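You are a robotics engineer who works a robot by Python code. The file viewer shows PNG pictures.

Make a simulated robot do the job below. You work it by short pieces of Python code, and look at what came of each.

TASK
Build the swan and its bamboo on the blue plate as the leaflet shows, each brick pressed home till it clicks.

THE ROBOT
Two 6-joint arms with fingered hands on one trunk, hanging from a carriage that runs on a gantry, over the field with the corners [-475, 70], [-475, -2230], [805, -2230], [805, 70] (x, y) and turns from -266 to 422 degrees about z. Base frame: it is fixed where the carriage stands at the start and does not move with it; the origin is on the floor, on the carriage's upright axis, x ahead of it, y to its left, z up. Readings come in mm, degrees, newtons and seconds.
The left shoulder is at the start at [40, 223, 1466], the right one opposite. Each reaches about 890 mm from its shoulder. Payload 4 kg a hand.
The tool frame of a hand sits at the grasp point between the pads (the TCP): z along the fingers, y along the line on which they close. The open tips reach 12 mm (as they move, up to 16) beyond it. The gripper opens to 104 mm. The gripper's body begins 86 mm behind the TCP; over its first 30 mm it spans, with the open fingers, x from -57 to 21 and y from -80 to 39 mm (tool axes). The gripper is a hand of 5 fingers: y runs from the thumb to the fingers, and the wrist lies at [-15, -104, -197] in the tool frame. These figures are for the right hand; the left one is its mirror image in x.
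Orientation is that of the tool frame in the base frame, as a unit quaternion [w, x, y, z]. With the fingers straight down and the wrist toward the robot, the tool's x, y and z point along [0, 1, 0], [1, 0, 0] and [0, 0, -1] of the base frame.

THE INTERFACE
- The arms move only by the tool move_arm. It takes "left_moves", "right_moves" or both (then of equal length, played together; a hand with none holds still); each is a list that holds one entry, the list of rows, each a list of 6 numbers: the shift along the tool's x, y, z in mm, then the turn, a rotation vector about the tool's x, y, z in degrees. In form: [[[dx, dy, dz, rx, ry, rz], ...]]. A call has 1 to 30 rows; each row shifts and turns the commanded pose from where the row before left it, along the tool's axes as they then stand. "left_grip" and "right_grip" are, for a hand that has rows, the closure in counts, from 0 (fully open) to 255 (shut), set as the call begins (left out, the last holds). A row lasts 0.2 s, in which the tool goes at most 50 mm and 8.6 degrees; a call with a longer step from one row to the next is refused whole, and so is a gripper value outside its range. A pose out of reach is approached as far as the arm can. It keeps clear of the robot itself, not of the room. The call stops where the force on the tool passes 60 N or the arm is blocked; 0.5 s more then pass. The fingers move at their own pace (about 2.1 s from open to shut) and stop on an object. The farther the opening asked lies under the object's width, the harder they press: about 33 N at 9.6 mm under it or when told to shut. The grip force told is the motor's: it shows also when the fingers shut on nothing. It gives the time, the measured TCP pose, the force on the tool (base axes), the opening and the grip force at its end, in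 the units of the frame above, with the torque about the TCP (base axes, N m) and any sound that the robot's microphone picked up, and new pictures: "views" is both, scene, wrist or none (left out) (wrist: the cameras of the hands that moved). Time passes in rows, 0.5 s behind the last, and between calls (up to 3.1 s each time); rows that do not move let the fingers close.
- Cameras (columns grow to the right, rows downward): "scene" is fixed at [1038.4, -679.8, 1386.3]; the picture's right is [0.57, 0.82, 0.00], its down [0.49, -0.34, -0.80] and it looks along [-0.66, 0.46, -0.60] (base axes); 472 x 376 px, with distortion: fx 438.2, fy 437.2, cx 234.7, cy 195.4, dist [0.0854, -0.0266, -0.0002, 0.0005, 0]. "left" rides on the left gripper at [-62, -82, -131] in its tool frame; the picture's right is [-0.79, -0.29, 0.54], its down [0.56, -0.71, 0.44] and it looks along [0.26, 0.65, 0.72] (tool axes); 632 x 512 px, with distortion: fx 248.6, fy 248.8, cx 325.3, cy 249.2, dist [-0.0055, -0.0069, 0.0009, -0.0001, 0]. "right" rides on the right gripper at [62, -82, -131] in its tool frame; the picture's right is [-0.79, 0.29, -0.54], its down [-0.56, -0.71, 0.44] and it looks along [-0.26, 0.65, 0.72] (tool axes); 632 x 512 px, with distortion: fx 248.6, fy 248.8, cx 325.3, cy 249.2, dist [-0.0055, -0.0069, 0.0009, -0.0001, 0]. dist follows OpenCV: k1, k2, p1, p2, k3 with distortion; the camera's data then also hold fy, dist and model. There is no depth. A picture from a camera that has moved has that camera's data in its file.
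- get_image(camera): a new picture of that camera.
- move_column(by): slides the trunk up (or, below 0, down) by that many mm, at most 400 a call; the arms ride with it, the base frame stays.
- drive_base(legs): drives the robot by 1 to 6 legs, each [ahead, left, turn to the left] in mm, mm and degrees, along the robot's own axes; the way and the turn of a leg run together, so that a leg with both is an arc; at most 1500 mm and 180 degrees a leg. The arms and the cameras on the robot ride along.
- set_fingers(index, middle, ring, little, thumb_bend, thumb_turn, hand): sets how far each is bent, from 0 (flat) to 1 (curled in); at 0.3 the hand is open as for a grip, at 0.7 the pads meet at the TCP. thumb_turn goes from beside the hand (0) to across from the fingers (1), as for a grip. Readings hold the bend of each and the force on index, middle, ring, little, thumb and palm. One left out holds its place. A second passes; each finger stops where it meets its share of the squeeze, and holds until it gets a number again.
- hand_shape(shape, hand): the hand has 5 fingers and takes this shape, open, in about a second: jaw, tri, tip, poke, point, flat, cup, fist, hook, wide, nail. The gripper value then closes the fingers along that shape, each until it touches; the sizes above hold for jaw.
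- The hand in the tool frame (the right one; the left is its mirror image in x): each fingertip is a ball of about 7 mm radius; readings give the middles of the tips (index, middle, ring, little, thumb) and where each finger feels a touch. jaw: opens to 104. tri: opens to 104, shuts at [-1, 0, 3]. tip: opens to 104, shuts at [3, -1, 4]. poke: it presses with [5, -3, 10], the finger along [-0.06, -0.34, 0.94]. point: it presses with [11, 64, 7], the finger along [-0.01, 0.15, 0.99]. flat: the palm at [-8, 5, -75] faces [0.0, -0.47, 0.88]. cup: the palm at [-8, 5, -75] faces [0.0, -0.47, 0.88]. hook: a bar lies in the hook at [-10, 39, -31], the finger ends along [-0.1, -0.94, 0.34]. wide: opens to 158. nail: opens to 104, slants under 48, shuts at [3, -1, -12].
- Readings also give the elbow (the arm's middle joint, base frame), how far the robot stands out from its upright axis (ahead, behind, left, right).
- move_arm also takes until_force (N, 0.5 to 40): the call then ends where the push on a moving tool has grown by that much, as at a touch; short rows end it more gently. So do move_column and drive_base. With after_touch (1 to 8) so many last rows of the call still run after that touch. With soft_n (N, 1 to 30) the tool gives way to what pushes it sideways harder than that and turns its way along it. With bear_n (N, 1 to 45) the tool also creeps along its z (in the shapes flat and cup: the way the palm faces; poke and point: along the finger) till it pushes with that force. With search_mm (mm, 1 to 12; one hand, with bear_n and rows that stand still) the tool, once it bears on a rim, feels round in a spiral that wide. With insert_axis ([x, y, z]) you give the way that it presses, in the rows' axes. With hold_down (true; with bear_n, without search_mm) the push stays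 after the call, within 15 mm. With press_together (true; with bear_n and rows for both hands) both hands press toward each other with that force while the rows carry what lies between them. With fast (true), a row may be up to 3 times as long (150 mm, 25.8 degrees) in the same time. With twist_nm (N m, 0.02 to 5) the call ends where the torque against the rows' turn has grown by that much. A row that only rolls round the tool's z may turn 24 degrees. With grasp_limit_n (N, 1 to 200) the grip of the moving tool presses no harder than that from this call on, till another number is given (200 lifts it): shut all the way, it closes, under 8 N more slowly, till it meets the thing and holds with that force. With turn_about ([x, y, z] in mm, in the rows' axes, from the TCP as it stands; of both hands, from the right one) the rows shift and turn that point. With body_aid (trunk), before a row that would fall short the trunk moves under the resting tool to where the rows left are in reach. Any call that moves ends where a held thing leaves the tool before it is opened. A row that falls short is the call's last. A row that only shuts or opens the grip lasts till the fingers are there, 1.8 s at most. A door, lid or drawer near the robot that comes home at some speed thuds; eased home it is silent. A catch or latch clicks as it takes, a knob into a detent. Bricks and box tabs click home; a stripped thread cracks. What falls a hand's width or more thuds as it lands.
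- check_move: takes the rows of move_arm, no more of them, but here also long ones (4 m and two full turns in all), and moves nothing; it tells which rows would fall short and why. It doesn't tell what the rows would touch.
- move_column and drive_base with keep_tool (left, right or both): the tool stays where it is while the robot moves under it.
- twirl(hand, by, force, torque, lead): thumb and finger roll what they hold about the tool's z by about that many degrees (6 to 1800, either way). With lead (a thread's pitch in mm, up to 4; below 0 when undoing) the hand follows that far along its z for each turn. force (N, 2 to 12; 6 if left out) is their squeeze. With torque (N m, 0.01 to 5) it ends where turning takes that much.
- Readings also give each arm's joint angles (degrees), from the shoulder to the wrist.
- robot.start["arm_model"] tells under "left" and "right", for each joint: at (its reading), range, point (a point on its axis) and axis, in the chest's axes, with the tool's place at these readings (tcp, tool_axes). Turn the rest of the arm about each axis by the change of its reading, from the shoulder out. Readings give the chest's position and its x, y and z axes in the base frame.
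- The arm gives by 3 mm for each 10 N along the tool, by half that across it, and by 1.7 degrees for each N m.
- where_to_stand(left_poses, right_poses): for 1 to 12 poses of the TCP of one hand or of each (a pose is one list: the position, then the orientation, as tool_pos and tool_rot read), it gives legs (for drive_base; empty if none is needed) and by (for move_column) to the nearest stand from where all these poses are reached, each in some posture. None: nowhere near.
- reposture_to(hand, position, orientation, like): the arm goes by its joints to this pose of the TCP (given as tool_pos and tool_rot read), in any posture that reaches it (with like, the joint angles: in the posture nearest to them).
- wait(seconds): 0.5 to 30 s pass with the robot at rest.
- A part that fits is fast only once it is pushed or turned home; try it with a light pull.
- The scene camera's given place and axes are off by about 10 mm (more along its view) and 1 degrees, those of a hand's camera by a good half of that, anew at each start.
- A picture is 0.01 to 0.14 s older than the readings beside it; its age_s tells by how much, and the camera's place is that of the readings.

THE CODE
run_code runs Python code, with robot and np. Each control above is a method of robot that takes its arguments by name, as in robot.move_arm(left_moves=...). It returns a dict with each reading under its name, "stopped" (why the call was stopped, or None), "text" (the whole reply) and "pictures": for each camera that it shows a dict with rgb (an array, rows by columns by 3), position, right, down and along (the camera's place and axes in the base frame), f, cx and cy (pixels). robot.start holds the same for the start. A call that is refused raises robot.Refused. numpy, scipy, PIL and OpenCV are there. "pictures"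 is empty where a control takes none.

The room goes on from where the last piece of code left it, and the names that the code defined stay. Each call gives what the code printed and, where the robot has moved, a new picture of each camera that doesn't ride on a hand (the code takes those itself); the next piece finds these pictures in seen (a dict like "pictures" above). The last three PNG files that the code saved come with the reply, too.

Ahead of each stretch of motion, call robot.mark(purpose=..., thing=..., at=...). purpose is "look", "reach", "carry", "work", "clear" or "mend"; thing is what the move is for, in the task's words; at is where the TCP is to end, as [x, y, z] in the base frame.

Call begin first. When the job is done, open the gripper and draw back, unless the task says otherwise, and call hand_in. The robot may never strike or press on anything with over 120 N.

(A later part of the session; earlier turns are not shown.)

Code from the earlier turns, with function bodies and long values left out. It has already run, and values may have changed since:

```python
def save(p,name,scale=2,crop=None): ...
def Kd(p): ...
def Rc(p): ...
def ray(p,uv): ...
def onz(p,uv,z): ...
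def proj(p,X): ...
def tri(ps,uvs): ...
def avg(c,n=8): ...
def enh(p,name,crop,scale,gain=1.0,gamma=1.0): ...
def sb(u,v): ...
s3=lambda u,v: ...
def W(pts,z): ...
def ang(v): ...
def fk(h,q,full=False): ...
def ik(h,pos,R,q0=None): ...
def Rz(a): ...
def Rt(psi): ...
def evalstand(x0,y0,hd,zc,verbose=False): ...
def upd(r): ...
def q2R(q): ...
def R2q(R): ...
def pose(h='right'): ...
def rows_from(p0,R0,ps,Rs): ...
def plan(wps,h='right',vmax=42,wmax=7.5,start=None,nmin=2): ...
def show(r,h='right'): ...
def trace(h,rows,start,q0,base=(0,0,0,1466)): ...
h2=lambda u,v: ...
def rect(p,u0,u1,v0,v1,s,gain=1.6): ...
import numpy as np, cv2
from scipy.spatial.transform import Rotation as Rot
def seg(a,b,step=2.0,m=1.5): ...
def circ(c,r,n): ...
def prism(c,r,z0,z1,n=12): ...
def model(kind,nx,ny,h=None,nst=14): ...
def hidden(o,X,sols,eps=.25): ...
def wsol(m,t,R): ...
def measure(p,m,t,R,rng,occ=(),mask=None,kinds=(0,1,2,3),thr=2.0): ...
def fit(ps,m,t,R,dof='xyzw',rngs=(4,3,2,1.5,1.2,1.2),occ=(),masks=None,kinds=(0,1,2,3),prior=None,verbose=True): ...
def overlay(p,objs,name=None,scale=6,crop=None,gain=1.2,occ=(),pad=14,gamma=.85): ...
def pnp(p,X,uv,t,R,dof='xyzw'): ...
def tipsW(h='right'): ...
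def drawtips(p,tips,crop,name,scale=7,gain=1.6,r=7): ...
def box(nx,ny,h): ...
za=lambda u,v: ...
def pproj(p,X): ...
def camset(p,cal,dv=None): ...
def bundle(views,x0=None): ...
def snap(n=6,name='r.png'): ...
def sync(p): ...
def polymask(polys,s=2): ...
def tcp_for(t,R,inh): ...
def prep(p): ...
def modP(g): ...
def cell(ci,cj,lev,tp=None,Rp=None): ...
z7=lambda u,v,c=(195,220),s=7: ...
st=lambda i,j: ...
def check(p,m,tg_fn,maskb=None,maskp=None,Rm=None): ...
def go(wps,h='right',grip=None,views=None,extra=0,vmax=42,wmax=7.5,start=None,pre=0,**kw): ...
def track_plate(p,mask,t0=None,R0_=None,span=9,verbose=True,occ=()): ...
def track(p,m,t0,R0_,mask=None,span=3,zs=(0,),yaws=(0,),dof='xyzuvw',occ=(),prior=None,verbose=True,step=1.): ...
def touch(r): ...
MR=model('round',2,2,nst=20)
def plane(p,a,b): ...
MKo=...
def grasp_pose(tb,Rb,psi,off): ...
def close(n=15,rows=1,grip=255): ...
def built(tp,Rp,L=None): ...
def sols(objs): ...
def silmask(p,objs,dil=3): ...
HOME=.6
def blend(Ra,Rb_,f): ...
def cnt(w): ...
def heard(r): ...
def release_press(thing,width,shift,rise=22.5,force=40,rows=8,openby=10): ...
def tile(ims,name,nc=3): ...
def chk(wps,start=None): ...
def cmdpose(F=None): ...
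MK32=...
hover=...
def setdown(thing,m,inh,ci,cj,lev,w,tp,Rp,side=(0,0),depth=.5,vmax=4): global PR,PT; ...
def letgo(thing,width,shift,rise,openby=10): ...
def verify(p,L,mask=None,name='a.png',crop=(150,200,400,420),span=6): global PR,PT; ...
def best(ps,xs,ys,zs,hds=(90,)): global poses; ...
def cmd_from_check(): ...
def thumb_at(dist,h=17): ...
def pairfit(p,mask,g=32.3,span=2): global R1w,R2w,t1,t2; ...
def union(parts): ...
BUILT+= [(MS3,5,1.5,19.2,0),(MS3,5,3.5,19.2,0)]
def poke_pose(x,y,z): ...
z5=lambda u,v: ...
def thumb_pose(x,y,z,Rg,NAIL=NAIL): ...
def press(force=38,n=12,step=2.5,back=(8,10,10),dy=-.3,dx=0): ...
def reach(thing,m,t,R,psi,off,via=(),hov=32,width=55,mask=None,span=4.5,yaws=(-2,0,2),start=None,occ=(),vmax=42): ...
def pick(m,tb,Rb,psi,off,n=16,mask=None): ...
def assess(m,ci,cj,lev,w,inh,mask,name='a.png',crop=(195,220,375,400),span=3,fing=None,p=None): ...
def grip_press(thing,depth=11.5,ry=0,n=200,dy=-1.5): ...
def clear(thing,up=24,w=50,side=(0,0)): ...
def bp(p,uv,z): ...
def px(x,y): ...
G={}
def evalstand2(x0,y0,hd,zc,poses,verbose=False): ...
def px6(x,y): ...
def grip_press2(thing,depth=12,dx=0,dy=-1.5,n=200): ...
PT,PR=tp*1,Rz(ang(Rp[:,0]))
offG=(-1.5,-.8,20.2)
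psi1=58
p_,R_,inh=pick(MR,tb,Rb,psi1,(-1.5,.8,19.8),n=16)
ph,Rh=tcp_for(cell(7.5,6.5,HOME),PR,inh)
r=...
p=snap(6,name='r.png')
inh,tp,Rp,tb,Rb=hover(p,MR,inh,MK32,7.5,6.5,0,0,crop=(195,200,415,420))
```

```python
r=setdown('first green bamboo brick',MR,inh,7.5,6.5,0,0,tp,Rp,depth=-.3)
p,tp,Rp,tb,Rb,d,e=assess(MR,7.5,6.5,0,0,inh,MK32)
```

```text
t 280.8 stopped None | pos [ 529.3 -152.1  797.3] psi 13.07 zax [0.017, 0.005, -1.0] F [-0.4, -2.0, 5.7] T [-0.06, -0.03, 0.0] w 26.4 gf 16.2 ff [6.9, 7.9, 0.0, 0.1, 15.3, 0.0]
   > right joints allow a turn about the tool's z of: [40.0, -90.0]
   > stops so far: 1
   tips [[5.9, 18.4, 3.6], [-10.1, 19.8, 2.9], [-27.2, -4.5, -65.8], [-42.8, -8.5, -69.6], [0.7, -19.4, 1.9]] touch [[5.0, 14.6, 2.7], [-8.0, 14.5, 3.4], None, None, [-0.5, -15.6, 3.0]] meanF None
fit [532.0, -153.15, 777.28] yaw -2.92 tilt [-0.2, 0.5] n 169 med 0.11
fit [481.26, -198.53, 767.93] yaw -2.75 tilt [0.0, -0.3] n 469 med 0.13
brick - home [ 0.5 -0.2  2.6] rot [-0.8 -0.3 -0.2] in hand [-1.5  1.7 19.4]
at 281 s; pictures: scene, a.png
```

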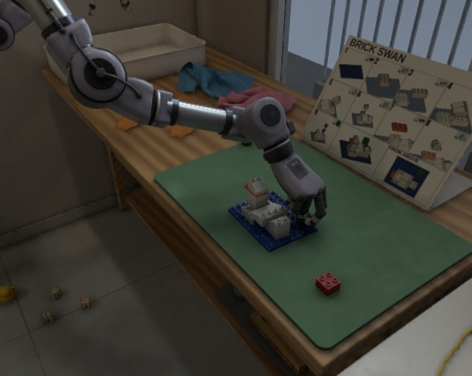

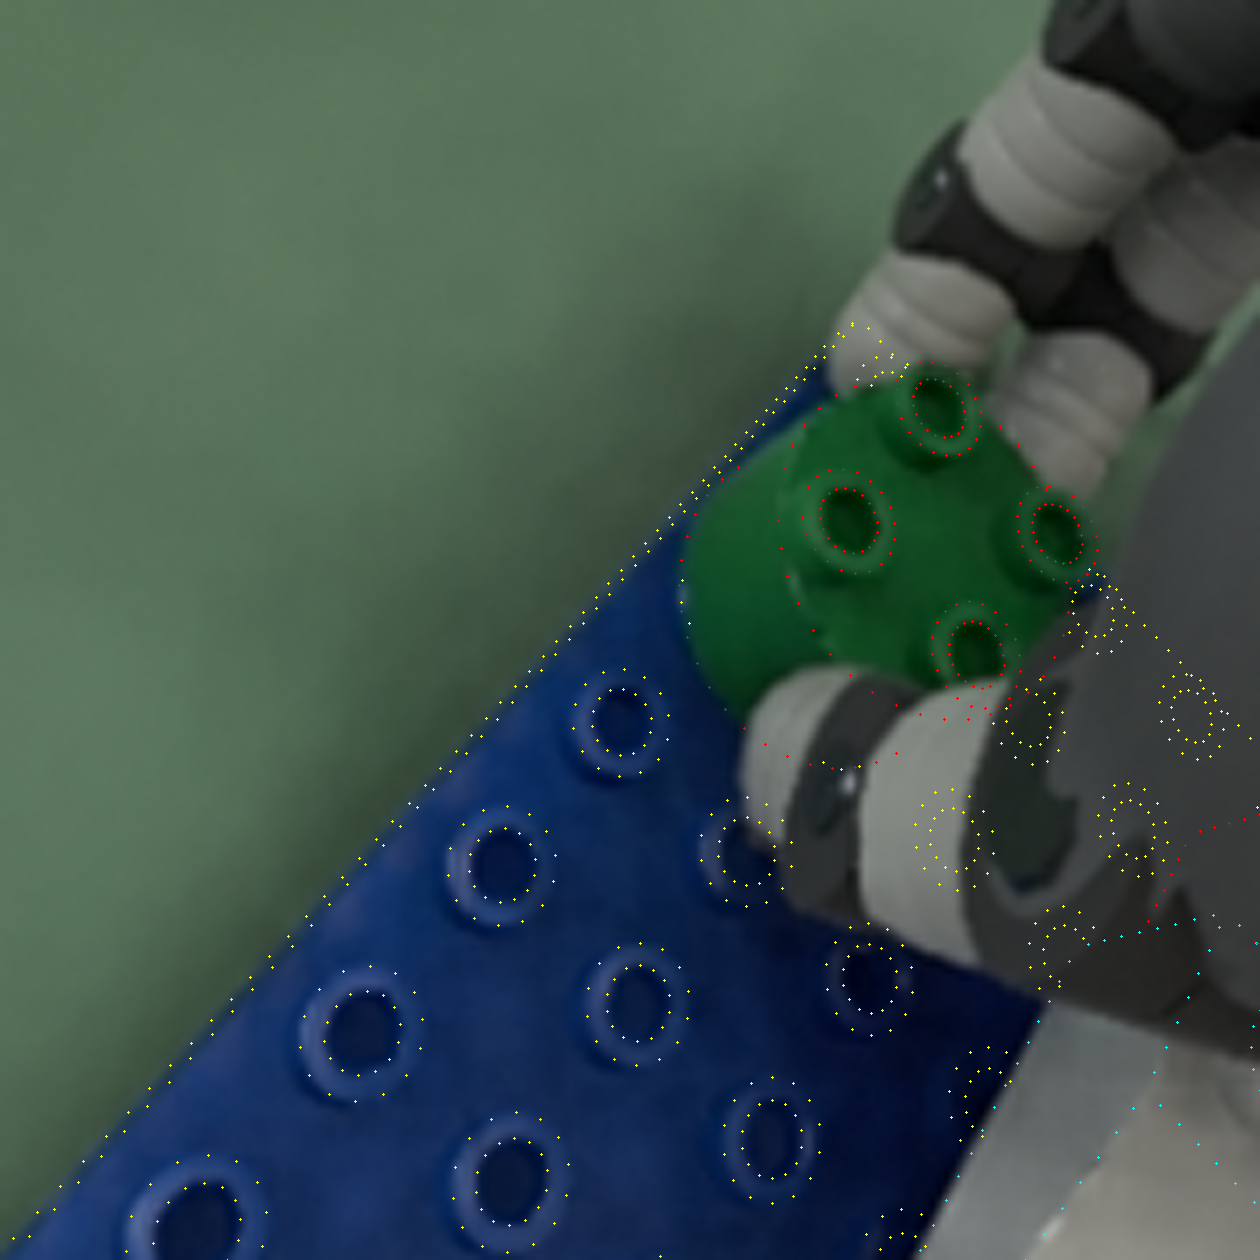

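```python
PT,PR=tp*1,Rz(ang(Rp[:,0]))
r=grip_press2('first green bamboo brick',depth=12,dx=-2.5,dy=-1.2)
p,tp,Rp,tb,Rb,d,e=assess(MR,7.5,6.5,0,0,inh,MK32)
```

```text
t 283.1 stopped None | pos [ 528.3 -154.2  795. ] psi 13.07 zax [0.017, 0.005, -1.0] F [0.9, 1.5, 0.5] T [0.02, -0.07, -0.01] w 20.4 gf 32.2 ff [17.0, 17.0, 0.0, 0.1, 30.7, 0.0]
   > right joints allow a turn about the tool's z of: [40.0, -90.0]
   > heard: click
   > stops so far: 1
   tips [[7.1, 18.2, 4.5], [-10.2, 16.8, 2.7], [-26.4, -3.7, -65.3], [-42.8, -6.6, -70.1], [-1.5, -19.6, 2.3]] touch [[5.4, 15.3, 4.2], [-7.7, 13.6, 2.9], None, None, [-1.2, -15.8, 1.4]] meanF None
fit [530.21, -152.94, 773.22] yaw -3.00 tilt [-0.3, 0.2] n 158 med 0.12
fit [479.6, -198.38, 767.02] yaw -2.78 tilt [-0.0, -0.1] n 437 med 0.15
brick - home [ 0.4 -0.2 -0.4] rot [-0.3 -0.3 -0.2] in hand [-1.4  1.  19.8]
at 283 s; pictures: scene, a.png
```

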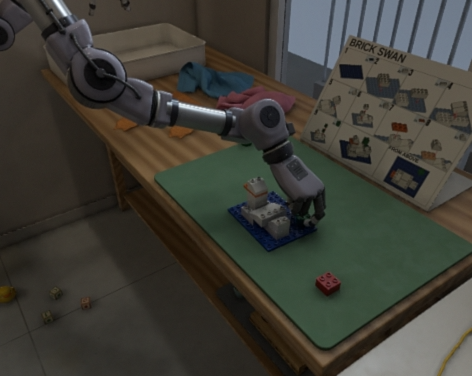

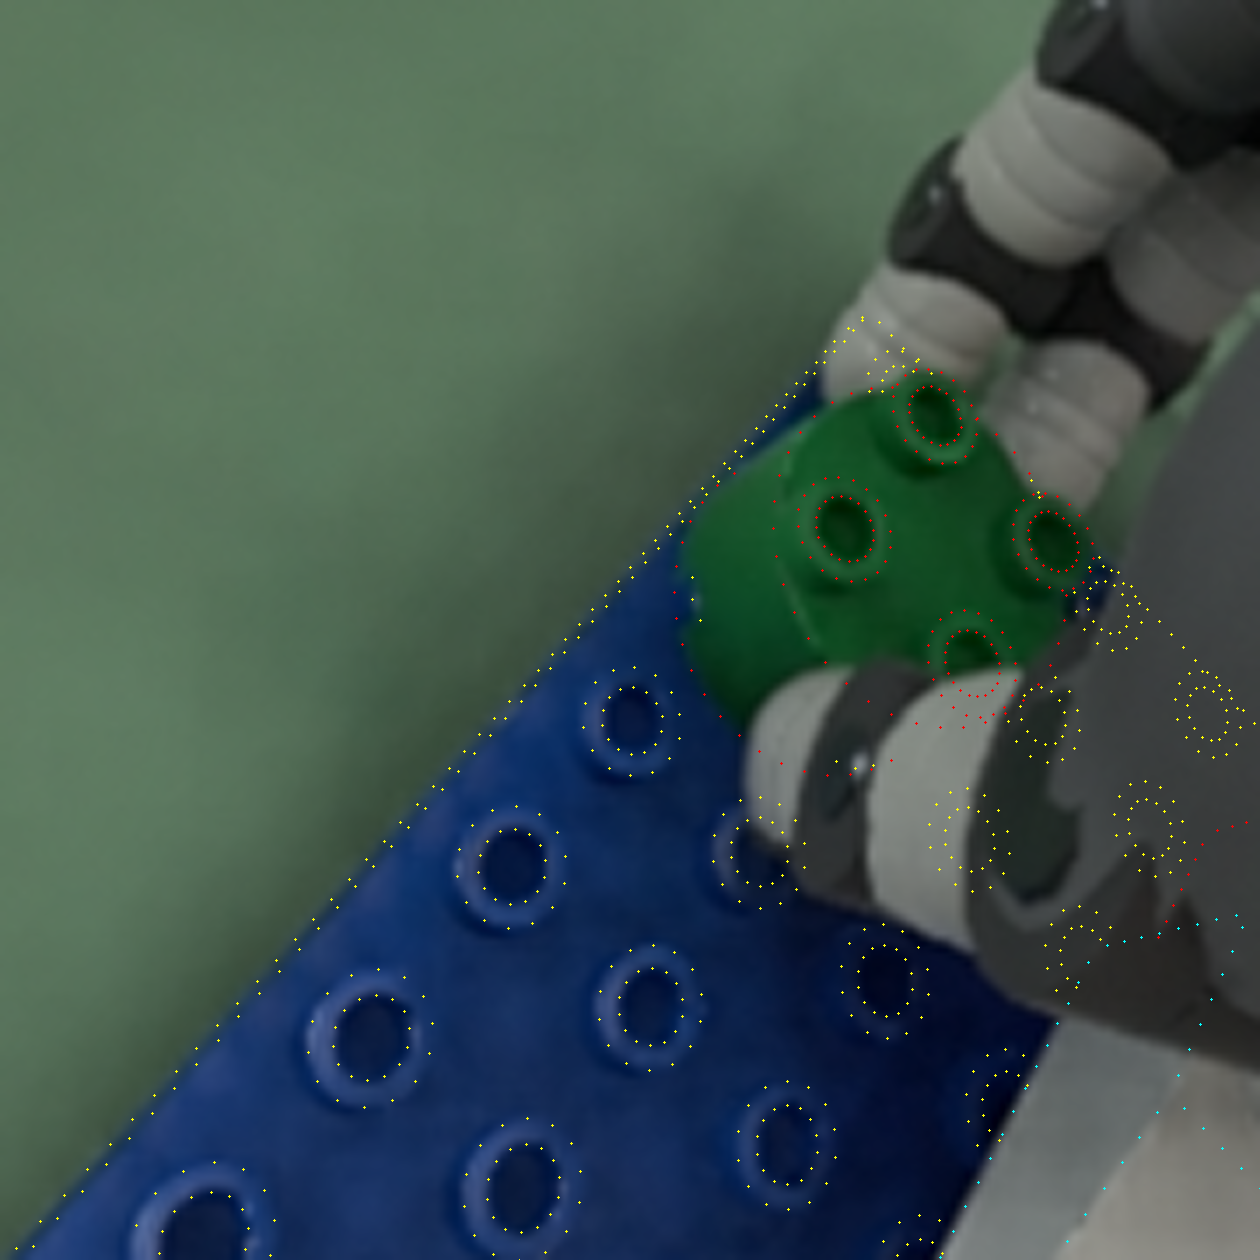

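```python
BUILT.append((MR,7.5,6.5,0,0)); PT,PR=tp*1,Rz(ang(Rp[:,0]))
psi2=70
pg,Rg=grasp_pose(*G['g2'],psi2,offG); p_,R_=pose()
via=[(np.array([470,-120,840.]),Rt(20)),(np.array([260,-62,835.]),Rt(58))]
chk([(p_+[0,0,26],R_)]+via+[(pg+[0,0,30],Rg),(pg,Rg),(pg+[40,-10,45],Rg),(cell(7.5,6.5,19.2)+[0,0,36],Rt(psi2)),(cell(7.5,6.5,19.2)+[0,0,6],Rt(psi2))])
r=clear('first green bamboo brick',up=26,w=43)
p,tb,Rb=reach('second green bamboo brick',MR,*G['g2'],psi2,(-1.5,1.5,19),via=via,hov=30,width=43,mask=MKo|MK32,yaws=(-3,0,3))
```

```text
every row is in reach
right fingertips at the last pose, as now bent (base frame): [[529.0, -135.0, 795.0], [545.0, -142.0, 796.0], [553.0, -168.0, 865.0], [568.0, -176.0, 869.0], [524.0, -174.0, 797.0]]
t 285.5 stopped None | pos [ 528.3 -154.3  820.9] psi 13.07 zax [0.018, 0.003, -1.0] F [-0.5, 0.0, -0.6] T [-0.04, -0.01, -0.02] w 45.2 gf 0.0 ff [0.0, 0.1, 0.0, 0.0, 0.1, 0.0]
   > right joints allow a turn about the tool's z of: [50.0, -100.0]
   > stops so far: 1
t 288.2 stopped None | pos [172.4 -46.6 816.4] psi 70.3 zax [0.003, 0.004, -1.0] F [0.1, 0.8, 0.9] T [-0.02, -0.01, 0.0] w 45.2 gf 0.2 ff [0.0, 0.1, 0.0, 0.1, 0.0, 0.0]
   > right joints allow a turn about the tool's z of: [120.0, -130.0]
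   > stops so far: 1
[7.2, 0.2, 0.0, 82.6, -14.5, -55.2, 24.6]
fit [178.37, -45.37, 767.08] yaw 87.03 tilt [0.0, 0.0] n 148 med 0.13
in hand [-2.9  3.2 48.6]
at 288 s; pictures: scene, r.png, a.png
```

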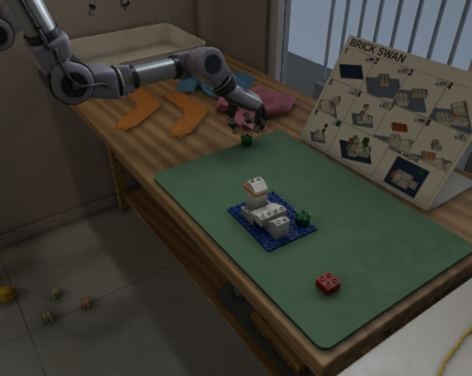

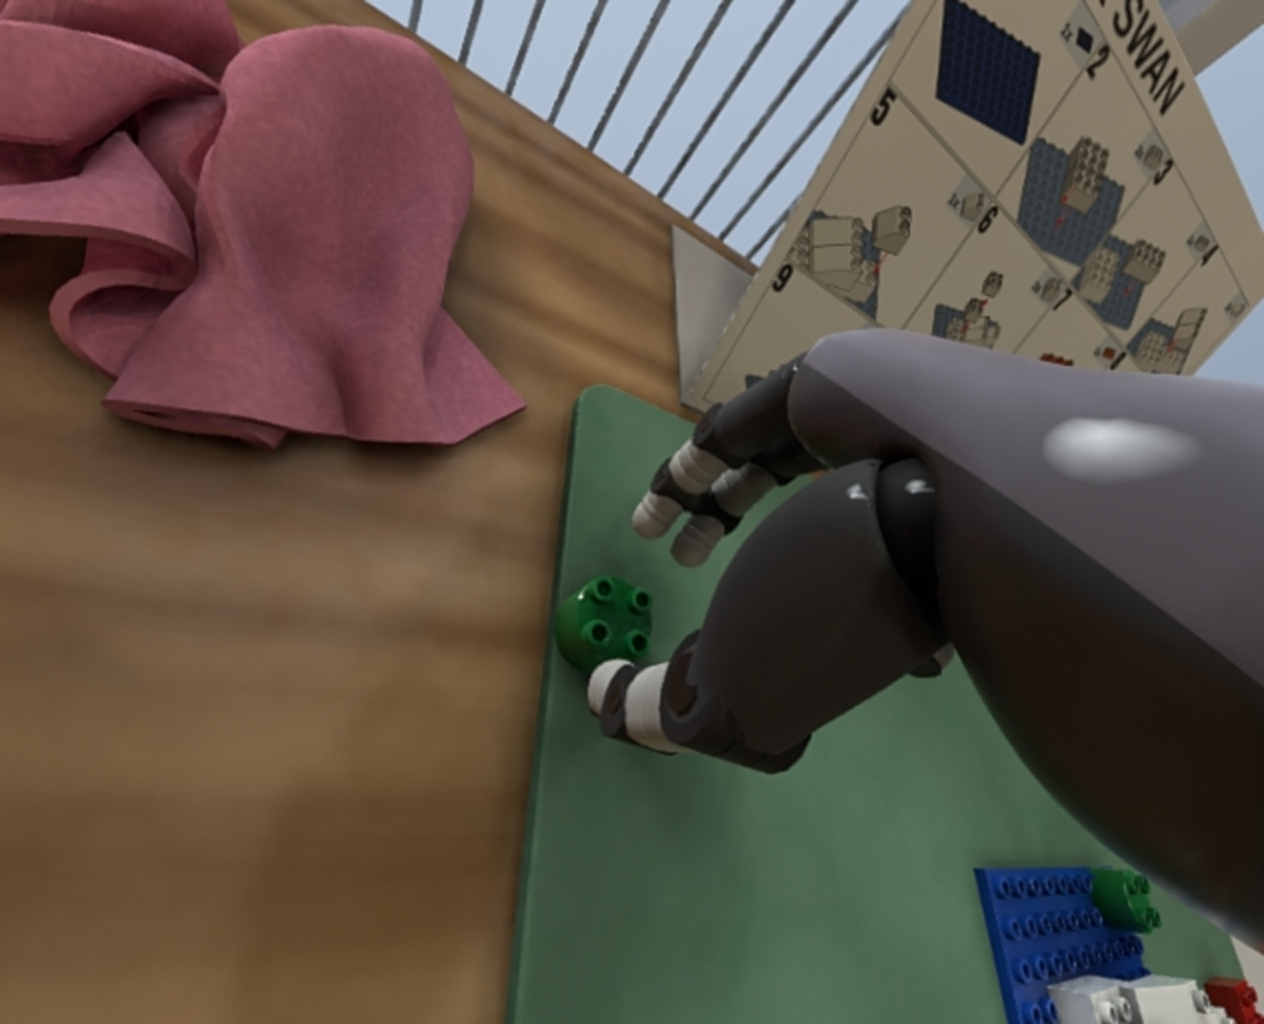

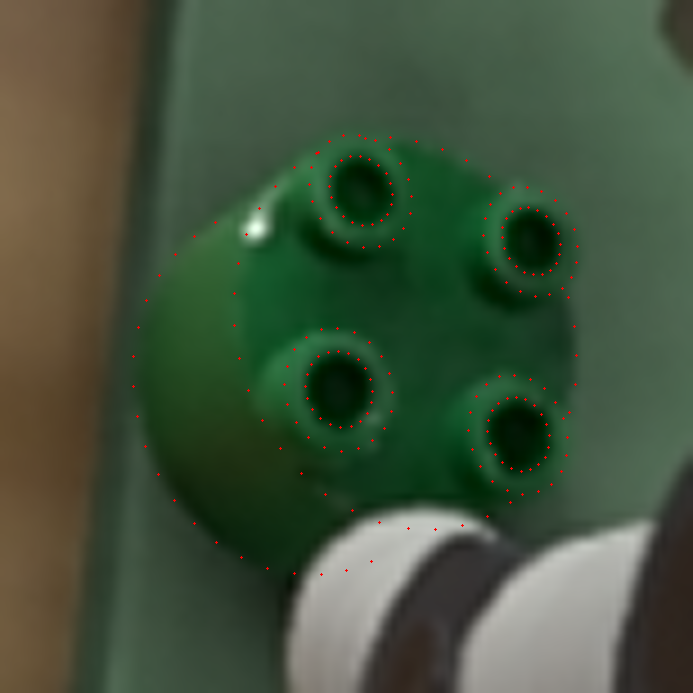

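```python
p_,R_,inh=pick(MR,tb,Rb,psi2,(-1.3,1.3,18.5),n=16)
ph,Rh=tcp_for(cell(7.5,6.5,19.2+HOME),PR@Rz(90),inh); print(ph,ang(Rh[:,1]),Rh[:,2])
assert 55<ang(Rh[:,1])<85
robot.mark(purpose='carry',thing='second green bamboo brick',at=list(map(float,ph)))
r=go([(p_+[2,0,22],R_),(np.array([260,-62,835.]),R_),(np.array([478,-122,848.]),Rh),(ph+[-4,2,22],Rh),(ph+[0,0,14],Rh)],vmax=40,extra=2); touch(r)
p=snap(6,name='r.png')
inh,tp,Rp,tb,Rb=hover(p,MR,inh,MK32,7.5,6.5,19.2,90,crop=(175,220,395,440))
```

```text
t 289.0 stopped None | pos [175.1 -47.  785.7] psi 69.72 zax [0.002, -0.0, -1.0] F [0.5, 0.5, 0.4] T [0.0, 0.0, -0.03] w 45.2 gf 0.1 ff [0.0, 0.0, 0.0, 0.0, 0.1, 0.0]
   > right joints allow a turn about the tool's z of: [100.0, -110.0]
   > stops so far: 1
t 290.5 stopped None | pos [175.2 -46.9 786.2] psi 69.72 zax [0.002, -0.0, -1.0] F [-0.3, -1.2, 0.7] T [0.0, 0.0, -0.04] w 26.1 gf 11.0 ff [4.2, 2.1, 0.1, 0.1, 6.8, 0.0]
   > right joints allow a turn about the tool's z of: [100.0, -110.0]
   > stops so far: 1
   tips [[6.5, 17.9, 3.9], [-9.9, 17.4, 2.5], [-26.5, -7.1, -57.2], [-42.1, -9.3, -62.4], [-0.3, -24.1, 3.1]] touch [[5.4, 13.0, 3.9], [-7.6, 11.2, 2.7], None, None, [0.0, -16.4, 3.1]] meanF [0.08, 0.1, 0.37]
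fit [177.03, -48.01, 767.11] yaw 87.62 tilt [-0.2, 0.3] n 154 med 0.12
in hand [-0.7 -0.6 17.8]
[ 529.4 -152.1  810.5] 69.41116040045847 [-0.  0. -1.]
t 293.5 stopped None | pos [ 528.  -150.7  825.7] psi 69.49 zax [-0.007, 0.007, -1.0] F [0.9, 0.2, -1.1] T [0.0, 0.0, -0.01] w 23.0 gf 16.2 ff [9.1, 7.2, 0.0, 0.1, 15.3, 0.1]
   > right joints allow a turn about the tool's z of: [110.0, -40.0]
   > stops so far: 1
   tips [[7.2, 17.1, 3.2], [-10.3, 16.1, 2.5], [-27.2, -5.8, -66.5], [-43.3, -6.3, -71.5], [-0.3, -22.2, 3.3]] touch [[4.8, 13.5, 4.3], [-6.5, 12.7, 2.9], None, None, [0.0, -16.5, 2.9]] meanF [-0.14, 0.04, -0.1]
fit [530.14, -151.43, 806.06] yaw 86.86 tilt [-1.5, 1.8] n 161 med 0.12
in hand [-1.6 -0.4 18.6]
fit [479.77, -198.42, 768.41] yaw -2.97 tilt [-0.2, 0.4] n 714 med 0.16
held - home [ 0.   1.3 12.1] rot [-1.4 -1.3 -0.2]
at 294 s; pictures: scene, b.png, r.png, a.png
```

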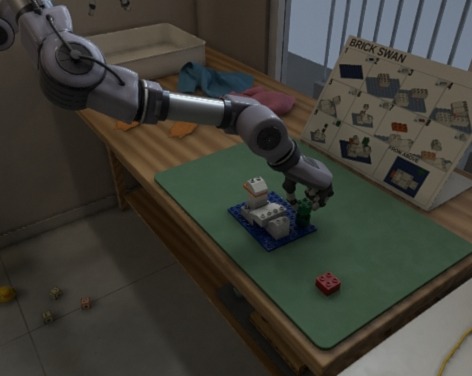

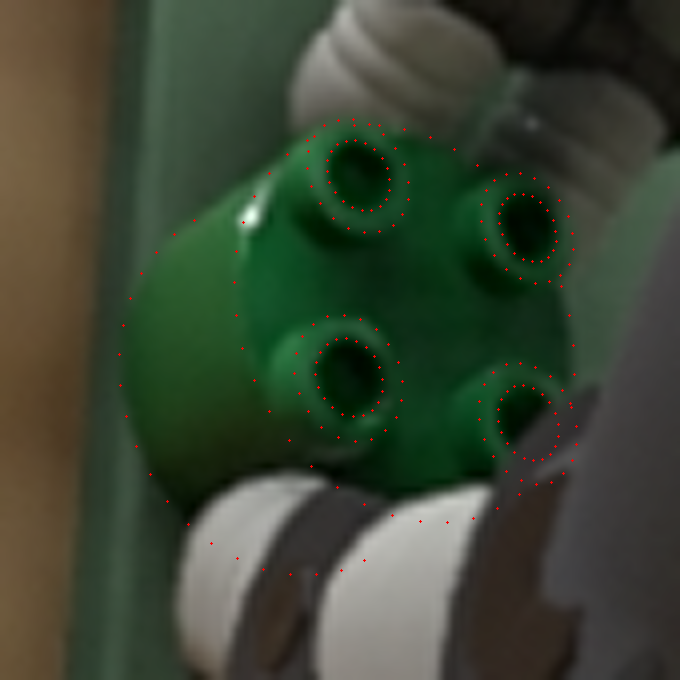

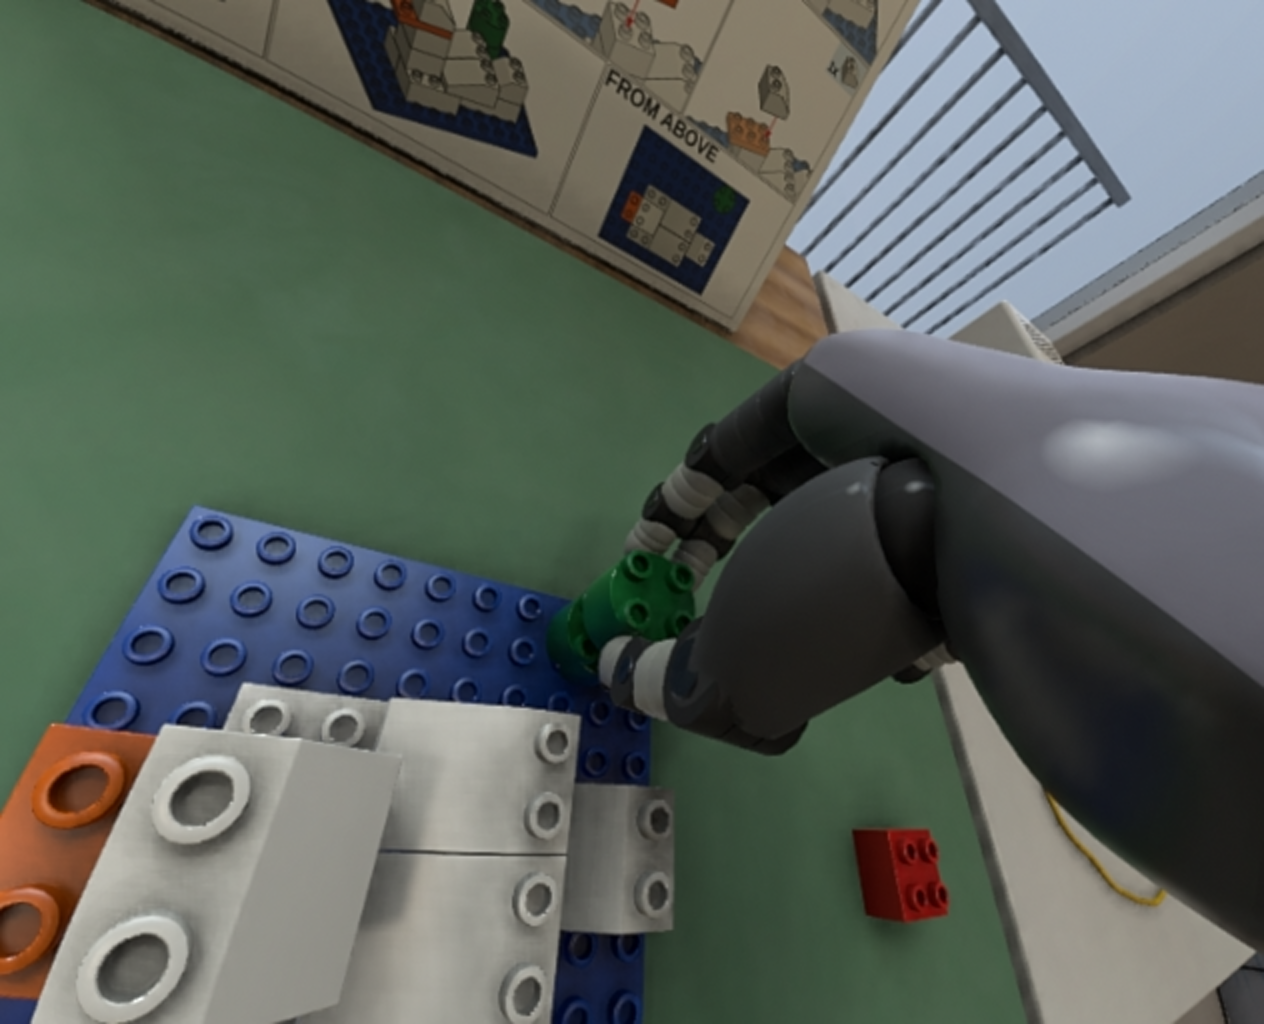

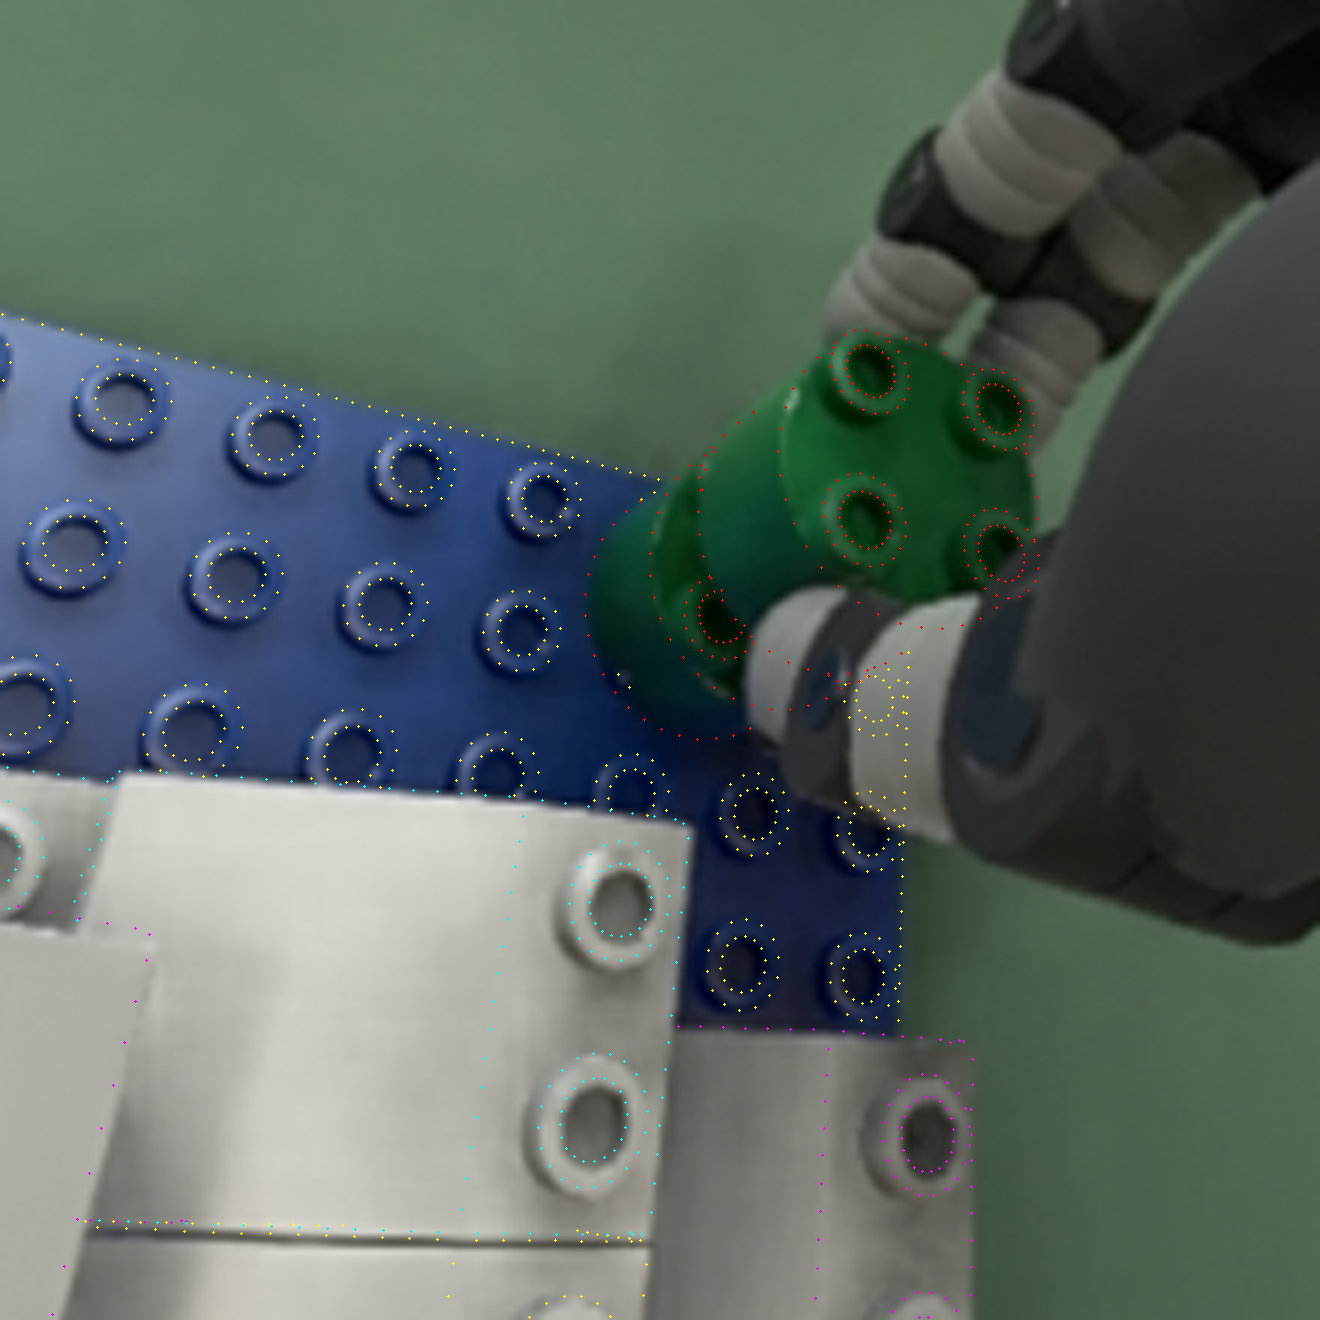

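```python
p_,R_=sync(p)
tb,Rb,_=fit(p,MR,tb,Rz(ang(Rb[:,0])),'xyzuvw',rngs=(1.5,1.2,1,1),masks=MK32,prior=[0,0,0,.6,.6,0]); inh=(R_.T@(tb-p_),R_.T@Rb)
r=setdown('second green bamboo brick',MR,inh,7.5,6.5,19.2,90,tp,Rp,depth=-.3)
p,tp,Rp,tb,Rb,d,e=assess(MR,7.5,6.5,19.2,90,inh,MK32,crop=(215,230,385,400))
```

```text
fit [530.08, -151.37, 806.08] yaw 86.94 tilt [-1.3, 1.6] n 167 med 0.12
t 294.7 stopped None | pos [ 530.6 -152.9  815.4] psi 69.35 zax [-0.032, 0.034, -0.999] F [0.5, -0.2, 4.1] T [-0.02, -0.01, -0.02] w 23.6 gf 15.8 ff [9.4, 7.4, 0.0, 0.0, 16.0, 0.1]
   > right joints allow a turn about the tool's z of: [100.0, -30.0]
   > stops so far: 1
   tips [[7.2, 17.1, 3.2], [-10.3, 16.1, 2.5], [-27.2, -5.8, -66.5], [-43.3, -6.3, -71.5], [-0.3, -22.2, 3.3]] touch [[5.1, 12.9, 3.9], [-7.1, 12.3, 2.3], None, None, [0.8, -18.0, 2.6]] meanF None
fit [529.93, -154.22, 795.26] yaw 87.38 tilt [0.3, 0.1] n 160 med 0.12
fit [479.63, -199.81, 766.66] yaw -2.80 tilt [-0.3, 0.3] n 613 med 0.14
brick - home [ 0.2 -0.1  2.8] rot [0.2 0.6 0.2] in hand [-1.1 -1.  17.6]
at 295 s; pictures: scene, a.png
```

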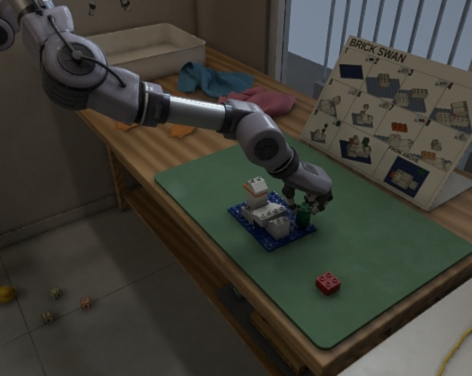

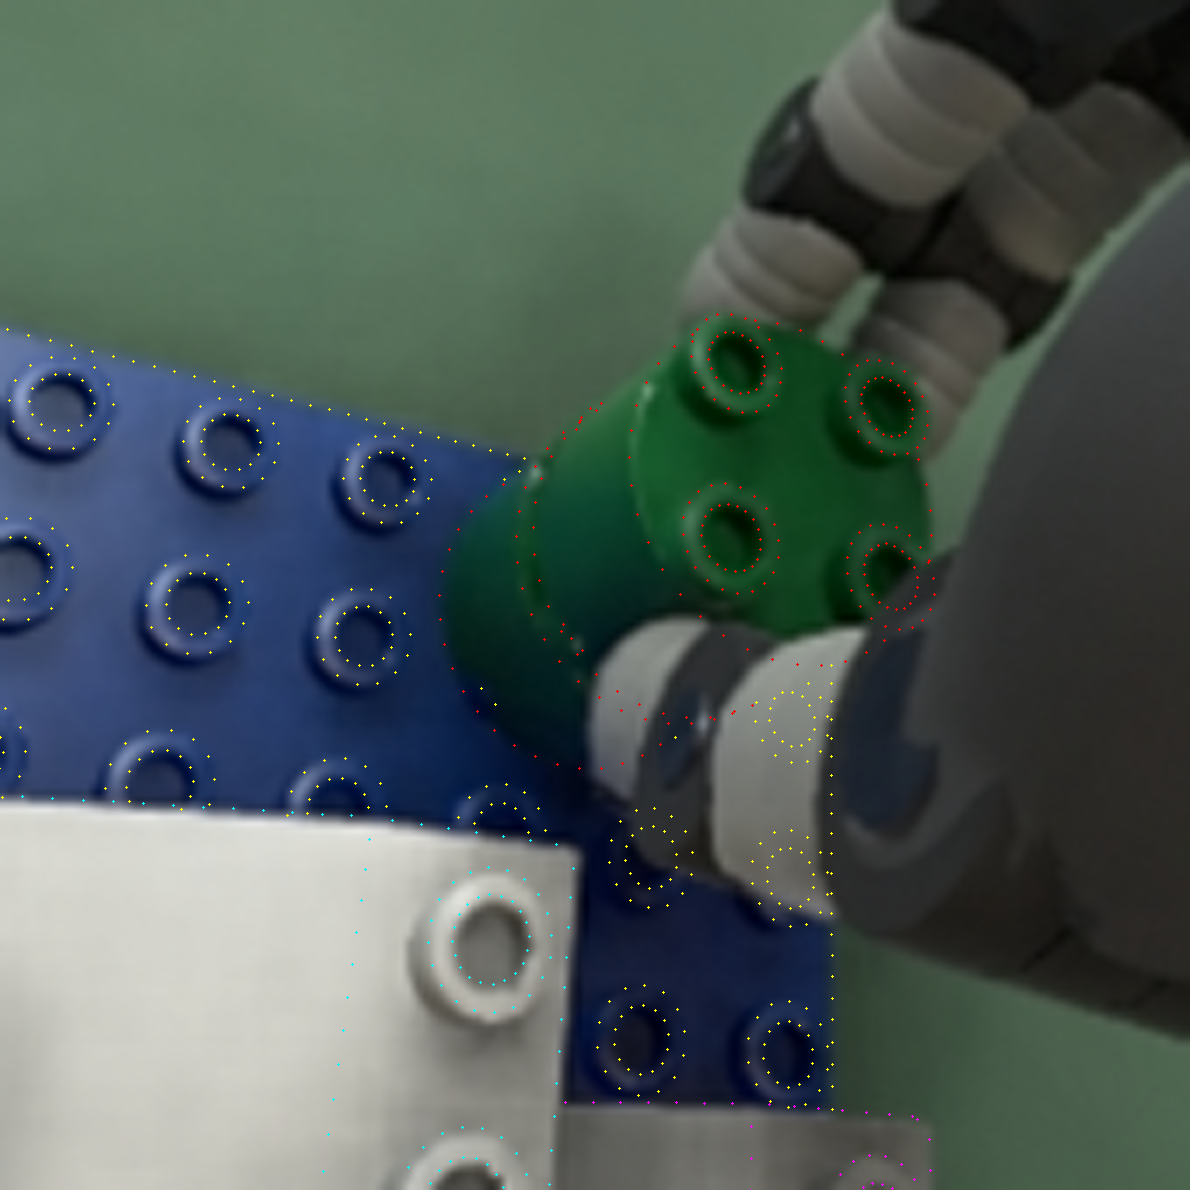

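```python
PT,PR=tp*1,Rz(ang(Rp[:,0]))
r=grip_press2('second green bamboo brick',depth=12.5,dx=0,dy=-2.2)
p,tp,Rp,tb,Rb,d,e=assess(MR,7.5,6.5,19.2,90,inh,MK32,crop=(215,230,385,400))
```

```text
t 297.2 stopped None | pos [ 530.1 -153.2  811. ] psi 69.47 zax [-0.03, 0.034, -0.999] F [0.4, 2.2, 0.1] T [0.03, 0.02, -0.02] w 18.9 gf 32.7 ff [17.8, 20.6, 0.1, 0.1, 31.0, 0.0]
   > right joints allow a turn about the tool's z of: [100.0, -30.0]
   > heard: click
   > stops so far: 1
   tips [[7.2, 17.1, 3.2], [-10.0, 14.8, 2.9], [-27.2, -5.8, -66.5], [-43.3, -6.3, -71.5], [-0.3, -22.2, 3.3]] touch [[5.8, 13.0, 3.4], [-7.8, 12.3, 5.0], None, None, [-0.1, -17.4, 3.7]] meanF None
fit [531.31, -154.4, 792.34] yaw 86.91 tilt [-1.2, 0.0] n 160 med 0.12
fit [479.91, -200.15, 767.62] yaw -3.16 tilt [-0.3, 0.3] n 631 med 0.17
brick - home [ 0.9  0.4 -1. ] rot [ 0.3 -0.8  0.1] in hand [-1.7 -0.2 17.9]
at 297 s; pictures: scene, a.png
```

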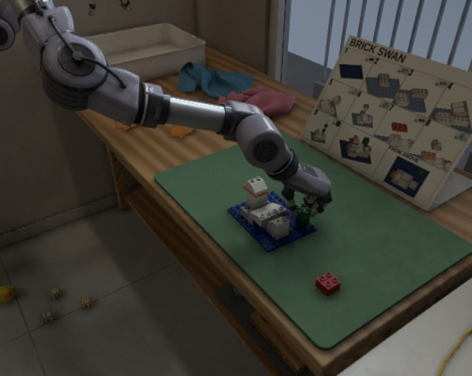

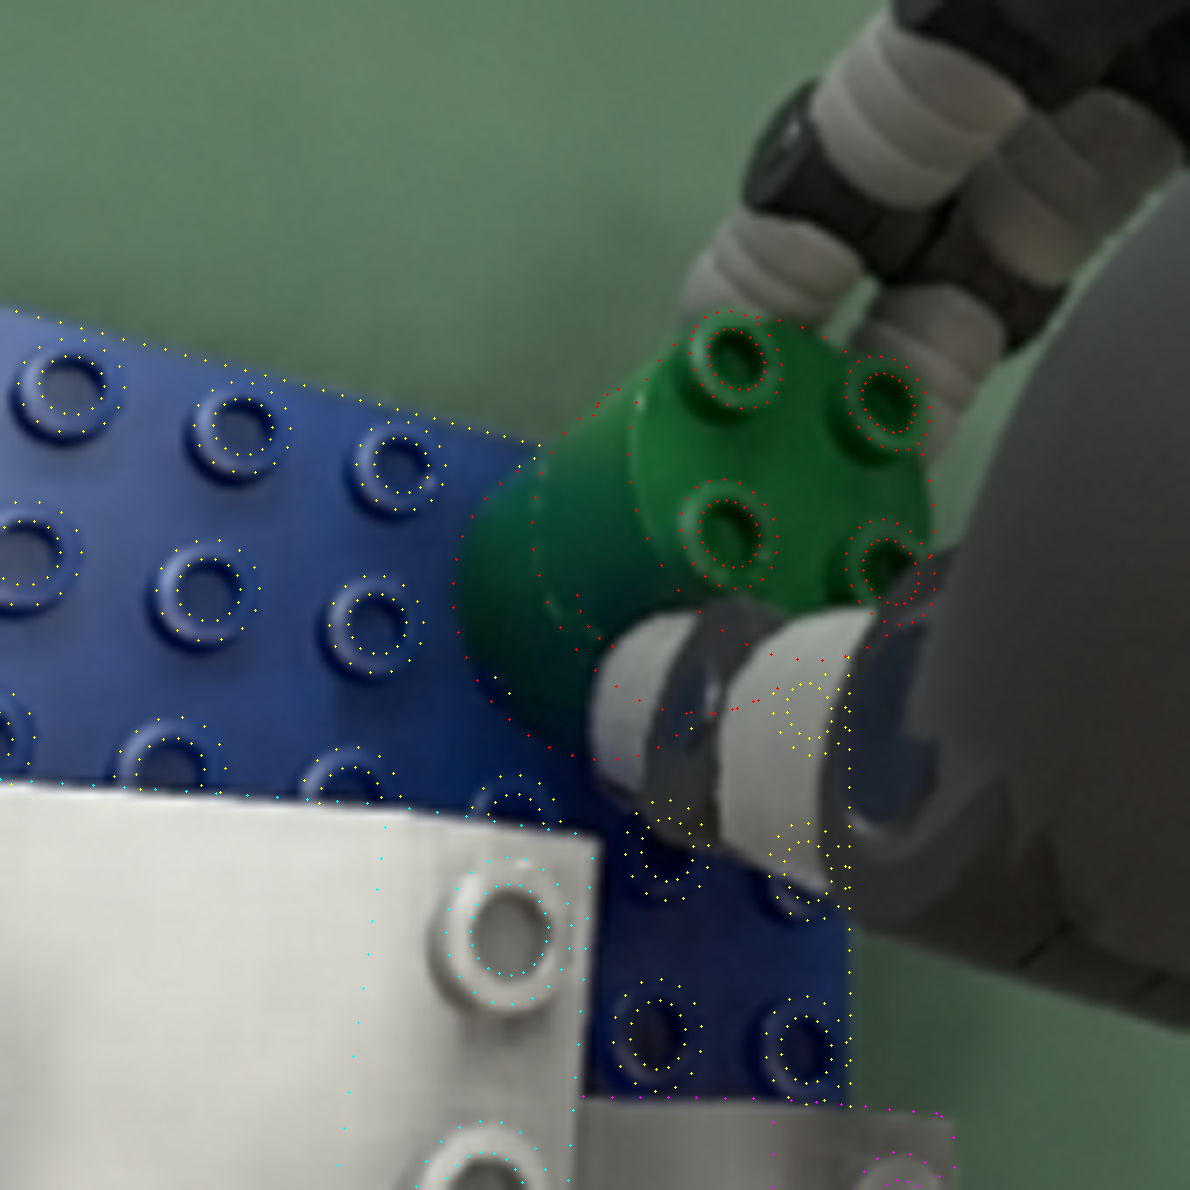

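```python
BUILT.append((MR,7.5,6.5,19.2,90)); PT,PR=tp*1,Rz(ang(Rp[:,0]))
p_,R_=pose()
end=np.array([445,-265,945.]); w=[(p_+[-2,2,75],Rt(64)),(np.array([490,-200,935.]),Rt(54)),(end,Rt(45))]
chk([(p_+[0,0,26],R_)]+w)
r=clear('second green bamboo brick',up=28,w=43)
robot.mark(purpose='clear',thing='the finished swan and bamboo',at=list(map(float,end)))
r=go(w,grip=0,vmax=30,extra=2)
p=snap(12,name='r.png'); p_,R_=sync(p)
ps=avg('scene',16); enh(ps,'s.png',(215,160,335,260),11,1.4)
```

```text
right hand would fall short: row 3, 4 (row 3: the arm can't take that pose from this posture; short by 13.0 mm and 2.0 degrees; the last pose is in reach with the trunk moved by 100.0 mm; with body_aid the robot looks for a place from which the rows are in reach)
right fingertips at the last pose, as now bent (base frame): [[451.0, -248.0, 942.0], [462.0, -261.0, 943.0], [460.0, -288.0, 1012.0], [470.0, -300.0, 1017.0], [429.0, -281.0, 943.0]]
t 299.5 stopped None | pos [ 530.5 -154.   839.1] psi 69.36 zax [-0.03, 0.034, -0.999] F [0.1, -0.2, 0.3] T [0.0, 0.01, -0.01] w 43.9 gf 0.0 ff [0.0, 0.0, 0.1, 0.0, 0.0, 0.0]
   > right joints allow a turn about the tool's z of: [110.0, -40.0]
   > stops so far: 1
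t 301.1 stopped None | pos [ 497.9 -189.1  929.5] psi 55.81 zax [0.002, -0.001, -1.0] F [-0.1, -0.3, -0.4] T [0.0, 0.01, 0.0] w 103.1 gf 0.0 ff [0.0, 0.1, 0.0, 0.0, 0.1, 0.1]
   > right hand out of reach, approached as far as the arm can: row 5 (row 5: the arm can't take that pose from this posture; short by 5.0 mm and 1.0 degrees)
   > right joints allow a turn about the tool's z of: [110.0, 0.0]
   > stops so far: 1
at 301 s; pictures: scene, r.png, s.png
```

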